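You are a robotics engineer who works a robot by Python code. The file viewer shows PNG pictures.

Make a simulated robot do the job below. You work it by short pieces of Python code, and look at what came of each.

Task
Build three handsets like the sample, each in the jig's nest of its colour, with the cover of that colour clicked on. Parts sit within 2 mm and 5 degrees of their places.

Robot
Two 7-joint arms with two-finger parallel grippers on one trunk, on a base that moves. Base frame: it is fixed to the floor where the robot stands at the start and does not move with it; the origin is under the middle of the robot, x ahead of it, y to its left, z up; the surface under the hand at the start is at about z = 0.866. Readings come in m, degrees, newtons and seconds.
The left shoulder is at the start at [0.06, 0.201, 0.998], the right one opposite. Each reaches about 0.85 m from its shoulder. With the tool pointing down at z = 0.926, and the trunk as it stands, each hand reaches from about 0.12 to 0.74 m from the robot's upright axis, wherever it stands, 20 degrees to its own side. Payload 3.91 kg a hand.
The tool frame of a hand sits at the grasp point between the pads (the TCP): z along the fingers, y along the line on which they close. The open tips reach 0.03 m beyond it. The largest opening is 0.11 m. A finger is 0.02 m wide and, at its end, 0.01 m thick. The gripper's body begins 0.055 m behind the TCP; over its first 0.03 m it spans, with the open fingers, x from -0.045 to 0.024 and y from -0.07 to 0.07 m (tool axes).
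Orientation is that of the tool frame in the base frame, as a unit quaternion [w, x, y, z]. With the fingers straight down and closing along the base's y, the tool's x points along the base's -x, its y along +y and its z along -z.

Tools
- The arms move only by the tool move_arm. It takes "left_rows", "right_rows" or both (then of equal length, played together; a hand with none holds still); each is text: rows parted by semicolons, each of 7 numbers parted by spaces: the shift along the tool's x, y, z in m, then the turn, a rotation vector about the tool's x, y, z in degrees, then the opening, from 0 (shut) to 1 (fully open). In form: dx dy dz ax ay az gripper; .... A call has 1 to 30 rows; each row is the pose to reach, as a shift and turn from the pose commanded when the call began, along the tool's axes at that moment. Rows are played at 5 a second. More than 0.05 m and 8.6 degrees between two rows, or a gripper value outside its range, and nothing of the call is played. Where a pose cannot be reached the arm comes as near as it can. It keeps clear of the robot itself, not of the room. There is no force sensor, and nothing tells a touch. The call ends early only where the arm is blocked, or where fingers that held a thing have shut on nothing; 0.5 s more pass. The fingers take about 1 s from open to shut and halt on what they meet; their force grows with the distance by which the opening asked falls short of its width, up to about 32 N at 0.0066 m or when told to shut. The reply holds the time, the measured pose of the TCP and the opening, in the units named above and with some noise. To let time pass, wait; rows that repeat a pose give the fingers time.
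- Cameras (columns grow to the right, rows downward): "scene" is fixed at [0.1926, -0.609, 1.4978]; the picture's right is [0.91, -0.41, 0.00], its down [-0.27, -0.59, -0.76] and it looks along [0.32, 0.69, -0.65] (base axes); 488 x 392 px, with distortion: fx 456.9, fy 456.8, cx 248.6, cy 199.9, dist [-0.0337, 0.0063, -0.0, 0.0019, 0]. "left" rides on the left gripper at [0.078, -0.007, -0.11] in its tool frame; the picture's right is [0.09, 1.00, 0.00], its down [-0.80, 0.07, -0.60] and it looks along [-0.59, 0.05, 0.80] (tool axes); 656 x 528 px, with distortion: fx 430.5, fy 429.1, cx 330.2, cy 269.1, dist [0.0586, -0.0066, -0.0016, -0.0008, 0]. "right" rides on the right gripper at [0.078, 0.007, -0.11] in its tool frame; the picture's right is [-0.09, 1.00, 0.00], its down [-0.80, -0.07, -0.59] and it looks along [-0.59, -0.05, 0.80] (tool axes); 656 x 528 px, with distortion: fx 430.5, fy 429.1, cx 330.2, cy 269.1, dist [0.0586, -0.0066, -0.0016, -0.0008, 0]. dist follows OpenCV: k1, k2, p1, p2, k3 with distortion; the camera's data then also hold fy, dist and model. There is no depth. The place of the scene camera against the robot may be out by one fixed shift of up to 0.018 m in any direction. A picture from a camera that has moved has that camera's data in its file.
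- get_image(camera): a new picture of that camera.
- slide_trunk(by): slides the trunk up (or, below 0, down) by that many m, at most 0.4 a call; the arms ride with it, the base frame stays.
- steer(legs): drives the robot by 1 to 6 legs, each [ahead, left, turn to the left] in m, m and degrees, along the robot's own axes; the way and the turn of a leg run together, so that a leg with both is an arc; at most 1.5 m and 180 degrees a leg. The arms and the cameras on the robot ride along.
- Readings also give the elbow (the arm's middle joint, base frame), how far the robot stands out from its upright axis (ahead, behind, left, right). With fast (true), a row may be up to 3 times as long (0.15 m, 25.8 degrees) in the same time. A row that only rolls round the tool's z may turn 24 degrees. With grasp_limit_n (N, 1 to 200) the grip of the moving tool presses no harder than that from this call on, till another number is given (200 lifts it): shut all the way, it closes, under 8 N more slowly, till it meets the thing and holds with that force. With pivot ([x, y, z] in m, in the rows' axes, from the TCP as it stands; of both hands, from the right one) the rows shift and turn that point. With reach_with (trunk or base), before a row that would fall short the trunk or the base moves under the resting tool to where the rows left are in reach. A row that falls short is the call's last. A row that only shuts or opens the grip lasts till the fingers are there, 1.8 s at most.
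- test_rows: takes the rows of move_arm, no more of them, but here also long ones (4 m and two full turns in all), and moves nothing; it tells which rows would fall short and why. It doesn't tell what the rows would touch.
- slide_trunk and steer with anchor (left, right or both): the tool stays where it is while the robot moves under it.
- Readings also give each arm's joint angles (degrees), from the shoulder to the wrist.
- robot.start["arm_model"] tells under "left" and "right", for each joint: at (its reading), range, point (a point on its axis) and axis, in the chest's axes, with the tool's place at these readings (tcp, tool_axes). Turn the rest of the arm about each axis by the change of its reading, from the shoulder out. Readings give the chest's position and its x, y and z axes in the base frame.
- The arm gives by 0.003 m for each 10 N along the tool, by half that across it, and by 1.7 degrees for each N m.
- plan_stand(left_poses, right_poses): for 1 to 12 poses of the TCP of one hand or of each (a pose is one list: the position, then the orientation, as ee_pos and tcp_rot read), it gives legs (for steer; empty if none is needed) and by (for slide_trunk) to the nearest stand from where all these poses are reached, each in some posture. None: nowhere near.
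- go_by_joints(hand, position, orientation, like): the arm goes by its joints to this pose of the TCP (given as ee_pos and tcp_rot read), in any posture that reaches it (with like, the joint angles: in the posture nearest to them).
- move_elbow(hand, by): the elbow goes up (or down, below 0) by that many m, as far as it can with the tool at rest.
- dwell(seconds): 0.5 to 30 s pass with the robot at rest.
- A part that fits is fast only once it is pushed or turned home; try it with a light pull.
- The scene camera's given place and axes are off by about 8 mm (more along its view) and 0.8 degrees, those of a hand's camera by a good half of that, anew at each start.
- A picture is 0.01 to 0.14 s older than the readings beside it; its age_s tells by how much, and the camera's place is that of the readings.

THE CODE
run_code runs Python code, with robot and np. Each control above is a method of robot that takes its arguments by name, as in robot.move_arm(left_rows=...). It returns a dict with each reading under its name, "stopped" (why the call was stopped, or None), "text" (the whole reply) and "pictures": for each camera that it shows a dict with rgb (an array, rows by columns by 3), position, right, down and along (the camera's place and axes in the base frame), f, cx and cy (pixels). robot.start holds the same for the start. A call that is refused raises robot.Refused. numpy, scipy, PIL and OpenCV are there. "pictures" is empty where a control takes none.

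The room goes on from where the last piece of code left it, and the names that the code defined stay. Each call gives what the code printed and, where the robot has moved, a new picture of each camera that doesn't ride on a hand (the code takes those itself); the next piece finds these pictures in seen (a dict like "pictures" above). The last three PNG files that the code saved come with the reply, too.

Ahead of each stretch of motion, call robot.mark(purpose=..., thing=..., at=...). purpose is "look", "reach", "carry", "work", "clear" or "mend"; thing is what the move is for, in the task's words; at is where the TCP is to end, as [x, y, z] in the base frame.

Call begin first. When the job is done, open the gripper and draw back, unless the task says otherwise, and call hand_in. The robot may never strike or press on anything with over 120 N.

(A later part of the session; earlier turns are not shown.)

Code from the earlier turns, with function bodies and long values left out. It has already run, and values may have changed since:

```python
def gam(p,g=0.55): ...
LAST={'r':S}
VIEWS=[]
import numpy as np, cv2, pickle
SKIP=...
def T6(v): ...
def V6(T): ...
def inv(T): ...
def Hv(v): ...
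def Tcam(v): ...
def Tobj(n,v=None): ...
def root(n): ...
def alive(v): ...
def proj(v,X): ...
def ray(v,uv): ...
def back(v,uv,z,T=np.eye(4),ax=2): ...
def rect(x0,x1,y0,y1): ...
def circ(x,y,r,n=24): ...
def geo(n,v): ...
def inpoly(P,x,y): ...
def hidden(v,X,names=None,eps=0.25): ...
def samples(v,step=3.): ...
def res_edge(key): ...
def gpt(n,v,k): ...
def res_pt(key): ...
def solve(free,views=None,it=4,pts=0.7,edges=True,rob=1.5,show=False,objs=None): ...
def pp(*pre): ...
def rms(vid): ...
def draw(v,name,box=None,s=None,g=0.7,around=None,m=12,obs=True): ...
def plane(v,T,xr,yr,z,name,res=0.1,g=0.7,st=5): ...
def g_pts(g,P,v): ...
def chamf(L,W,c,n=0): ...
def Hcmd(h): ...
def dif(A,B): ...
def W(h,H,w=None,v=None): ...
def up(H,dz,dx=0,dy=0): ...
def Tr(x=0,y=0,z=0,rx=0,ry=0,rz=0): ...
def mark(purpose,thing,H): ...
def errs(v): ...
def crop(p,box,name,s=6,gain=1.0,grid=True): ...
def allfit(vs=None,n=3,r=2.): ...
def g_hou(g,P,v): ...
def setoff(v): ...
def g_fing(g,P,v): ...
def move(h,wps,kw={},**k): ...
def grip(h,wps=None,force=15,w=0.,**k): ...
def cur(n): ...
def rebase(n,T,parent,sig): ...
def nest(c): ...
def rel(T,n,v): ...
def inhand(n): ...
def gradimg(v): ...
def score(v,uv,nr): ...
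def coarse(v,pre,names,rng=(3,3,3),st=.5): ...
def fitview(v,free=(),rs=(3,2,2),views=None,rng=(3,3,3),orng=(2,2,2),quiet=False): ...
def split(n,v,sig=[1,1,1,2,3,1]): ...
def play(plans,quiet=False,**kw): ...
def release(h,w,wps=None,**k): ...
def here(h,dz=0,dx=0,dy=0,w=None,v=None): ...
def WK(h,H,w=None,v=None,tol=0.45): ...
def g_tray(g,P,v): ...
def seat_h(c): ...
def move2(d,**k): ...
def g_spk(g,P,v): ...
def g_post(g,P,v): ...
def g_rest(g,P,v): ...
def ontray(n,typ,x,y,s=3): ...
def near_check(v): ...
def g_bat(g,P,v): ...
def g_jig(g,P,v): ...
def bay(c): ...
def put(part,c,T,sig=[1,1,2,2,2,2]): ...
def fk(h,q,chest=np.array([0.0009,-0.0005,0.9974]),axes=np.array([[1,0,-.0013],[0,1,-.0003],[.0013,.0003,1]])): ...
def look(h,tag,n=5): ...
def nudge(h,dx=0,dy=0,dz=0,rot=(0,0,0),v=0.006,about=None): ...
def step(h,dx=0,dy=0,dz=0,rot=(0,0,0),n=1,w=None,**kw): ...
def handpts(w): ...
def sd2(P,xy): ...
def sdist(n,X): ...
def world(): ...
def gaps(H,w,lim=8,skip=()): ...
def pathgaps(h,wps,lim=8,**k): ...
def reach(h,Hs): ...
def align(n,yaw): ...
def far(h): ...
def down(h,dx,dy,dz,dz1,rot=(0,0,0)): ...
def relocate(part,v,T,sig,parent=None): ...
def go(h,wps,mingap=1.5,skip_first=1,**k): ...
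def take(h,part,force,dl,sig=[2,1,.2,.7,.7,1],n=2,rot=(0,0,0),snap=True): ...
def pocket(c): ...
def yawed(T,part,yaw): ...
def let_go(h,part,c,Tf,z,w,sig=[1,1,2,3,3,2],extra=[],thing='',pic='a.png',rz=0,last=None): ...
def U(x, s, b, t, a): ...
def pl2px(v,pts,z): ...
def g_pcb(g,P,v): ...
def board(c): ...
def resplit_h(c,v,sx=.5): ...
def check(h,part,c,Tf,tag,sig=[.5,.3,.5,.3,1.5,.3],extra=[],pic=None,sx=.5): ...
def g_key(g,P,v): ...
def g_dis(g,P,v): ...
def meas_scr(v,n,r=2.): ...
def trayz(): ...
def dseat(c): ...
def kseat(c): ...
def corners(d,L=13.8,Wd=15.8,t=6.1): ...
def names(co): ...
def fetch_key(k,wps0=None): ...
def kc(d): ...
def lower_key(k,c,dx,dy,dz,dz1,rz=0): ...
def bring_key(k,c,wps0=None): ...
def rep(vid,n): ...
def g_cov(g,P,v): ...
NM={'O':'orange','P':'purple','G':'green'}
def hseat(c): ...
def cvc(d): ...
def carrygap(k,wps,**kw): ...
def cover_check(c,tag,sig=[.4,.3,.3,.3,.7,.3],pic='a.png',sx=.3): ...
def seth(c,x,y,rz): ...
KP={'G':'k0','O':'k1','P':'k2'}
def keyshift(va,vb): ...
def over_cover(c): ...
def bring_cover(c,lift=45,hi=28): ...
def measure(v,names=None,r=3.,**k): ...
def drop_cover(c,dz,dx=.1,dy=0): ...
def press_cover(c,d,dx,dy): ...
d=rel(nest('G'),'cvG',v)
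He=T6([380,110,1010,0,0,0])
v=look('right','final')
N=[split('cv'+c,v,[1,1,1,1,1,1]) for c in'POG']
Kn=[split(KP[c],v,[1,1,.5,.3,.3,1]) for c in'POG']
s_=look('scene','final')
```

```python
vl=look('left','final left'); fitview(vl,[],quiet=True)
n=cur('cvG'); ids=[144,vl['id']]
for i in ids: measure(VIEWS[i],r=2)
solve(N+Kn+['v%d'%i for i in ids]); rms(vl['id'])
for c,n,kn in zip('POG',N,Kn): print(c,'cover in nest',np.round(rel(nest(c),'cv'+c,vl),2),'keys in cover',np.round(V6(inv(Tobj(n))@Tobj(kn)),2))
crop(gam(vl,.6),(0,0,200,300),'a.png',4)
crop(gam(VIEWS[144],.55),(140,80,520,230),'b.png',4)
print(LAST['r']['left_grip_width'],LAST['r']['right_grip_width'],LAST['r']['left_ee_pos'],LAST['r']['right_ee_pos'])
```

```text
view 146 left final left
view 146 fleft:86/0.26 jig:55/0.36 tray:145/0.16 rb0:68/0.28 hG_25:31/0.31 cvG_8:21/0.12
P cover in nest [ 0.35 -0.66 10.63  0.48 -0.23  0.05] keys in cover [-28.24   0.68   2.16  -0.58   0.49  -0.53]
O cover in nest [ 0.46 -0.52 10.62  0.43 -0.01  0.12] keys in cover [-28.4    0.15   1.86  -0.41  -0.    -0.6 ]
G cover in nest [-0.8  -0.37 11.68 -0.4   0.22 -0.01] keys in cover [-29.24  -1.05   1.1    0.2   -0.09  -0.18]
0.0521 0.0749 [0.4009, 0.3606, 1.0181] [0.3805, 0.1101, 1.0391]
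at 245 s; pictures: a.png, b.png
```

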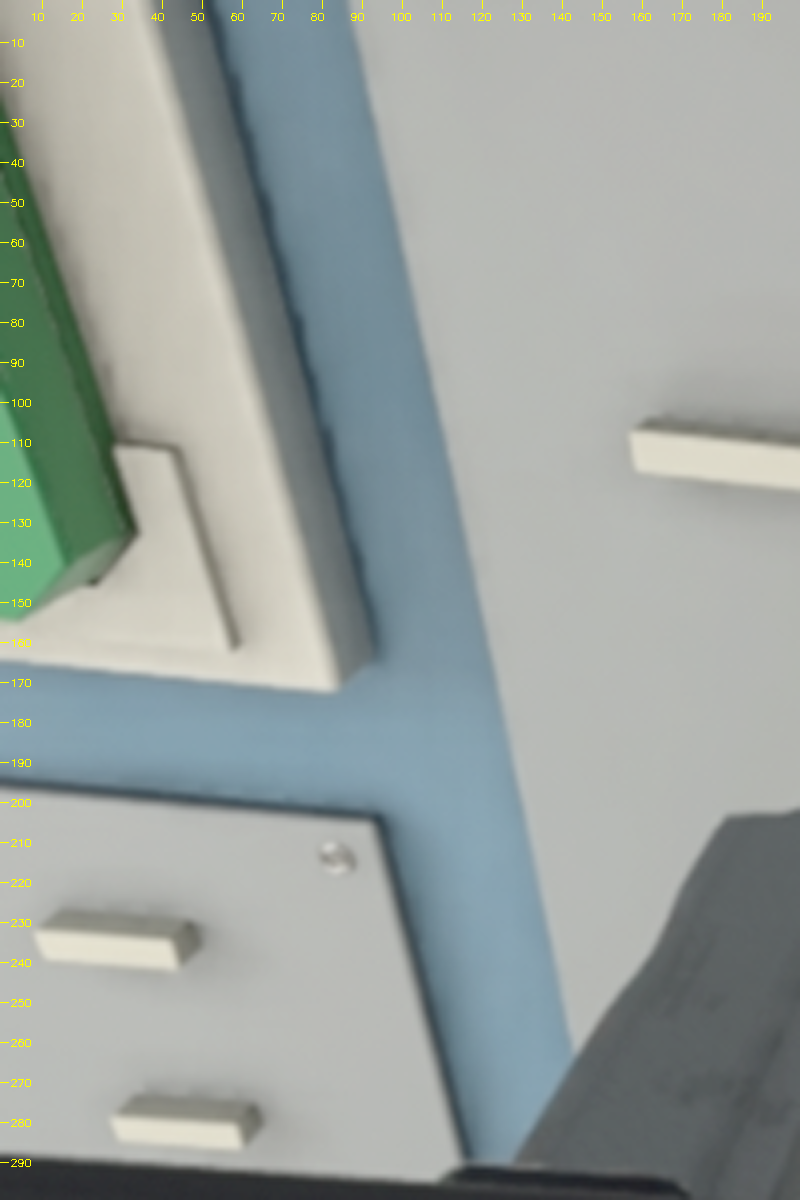

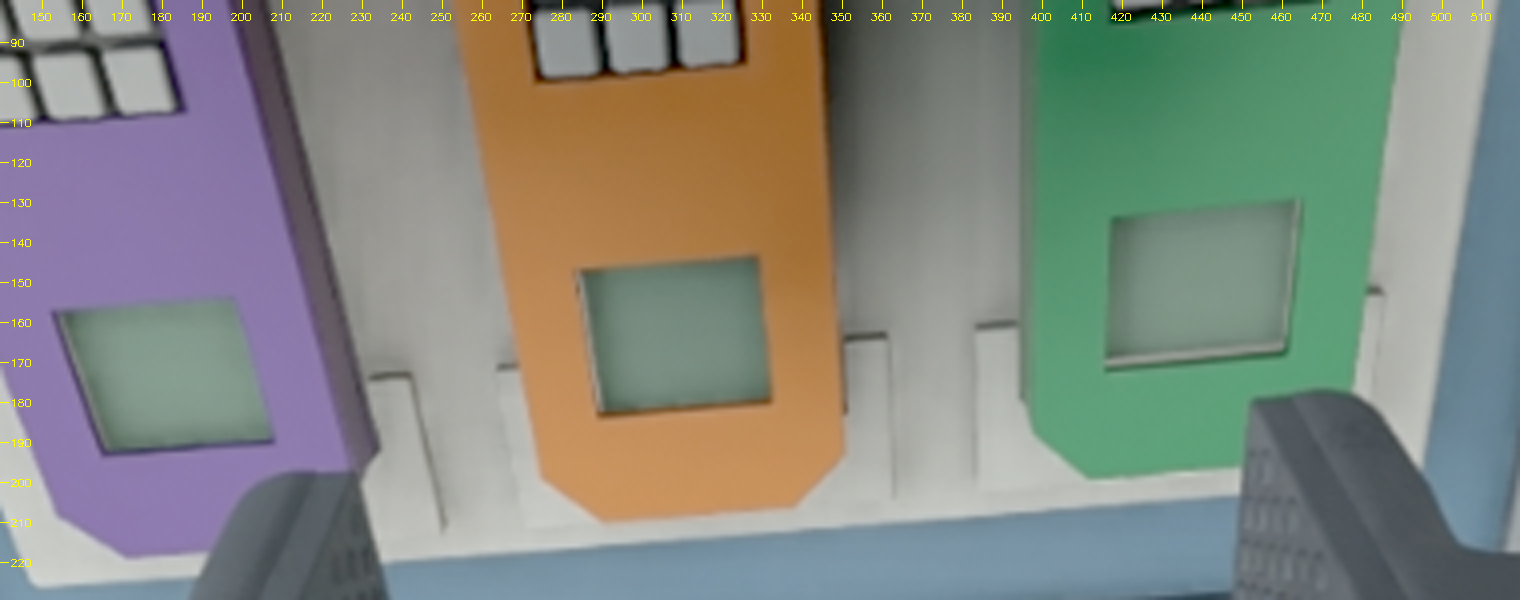

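Request:
hand_in()

```text
Handed in.
```

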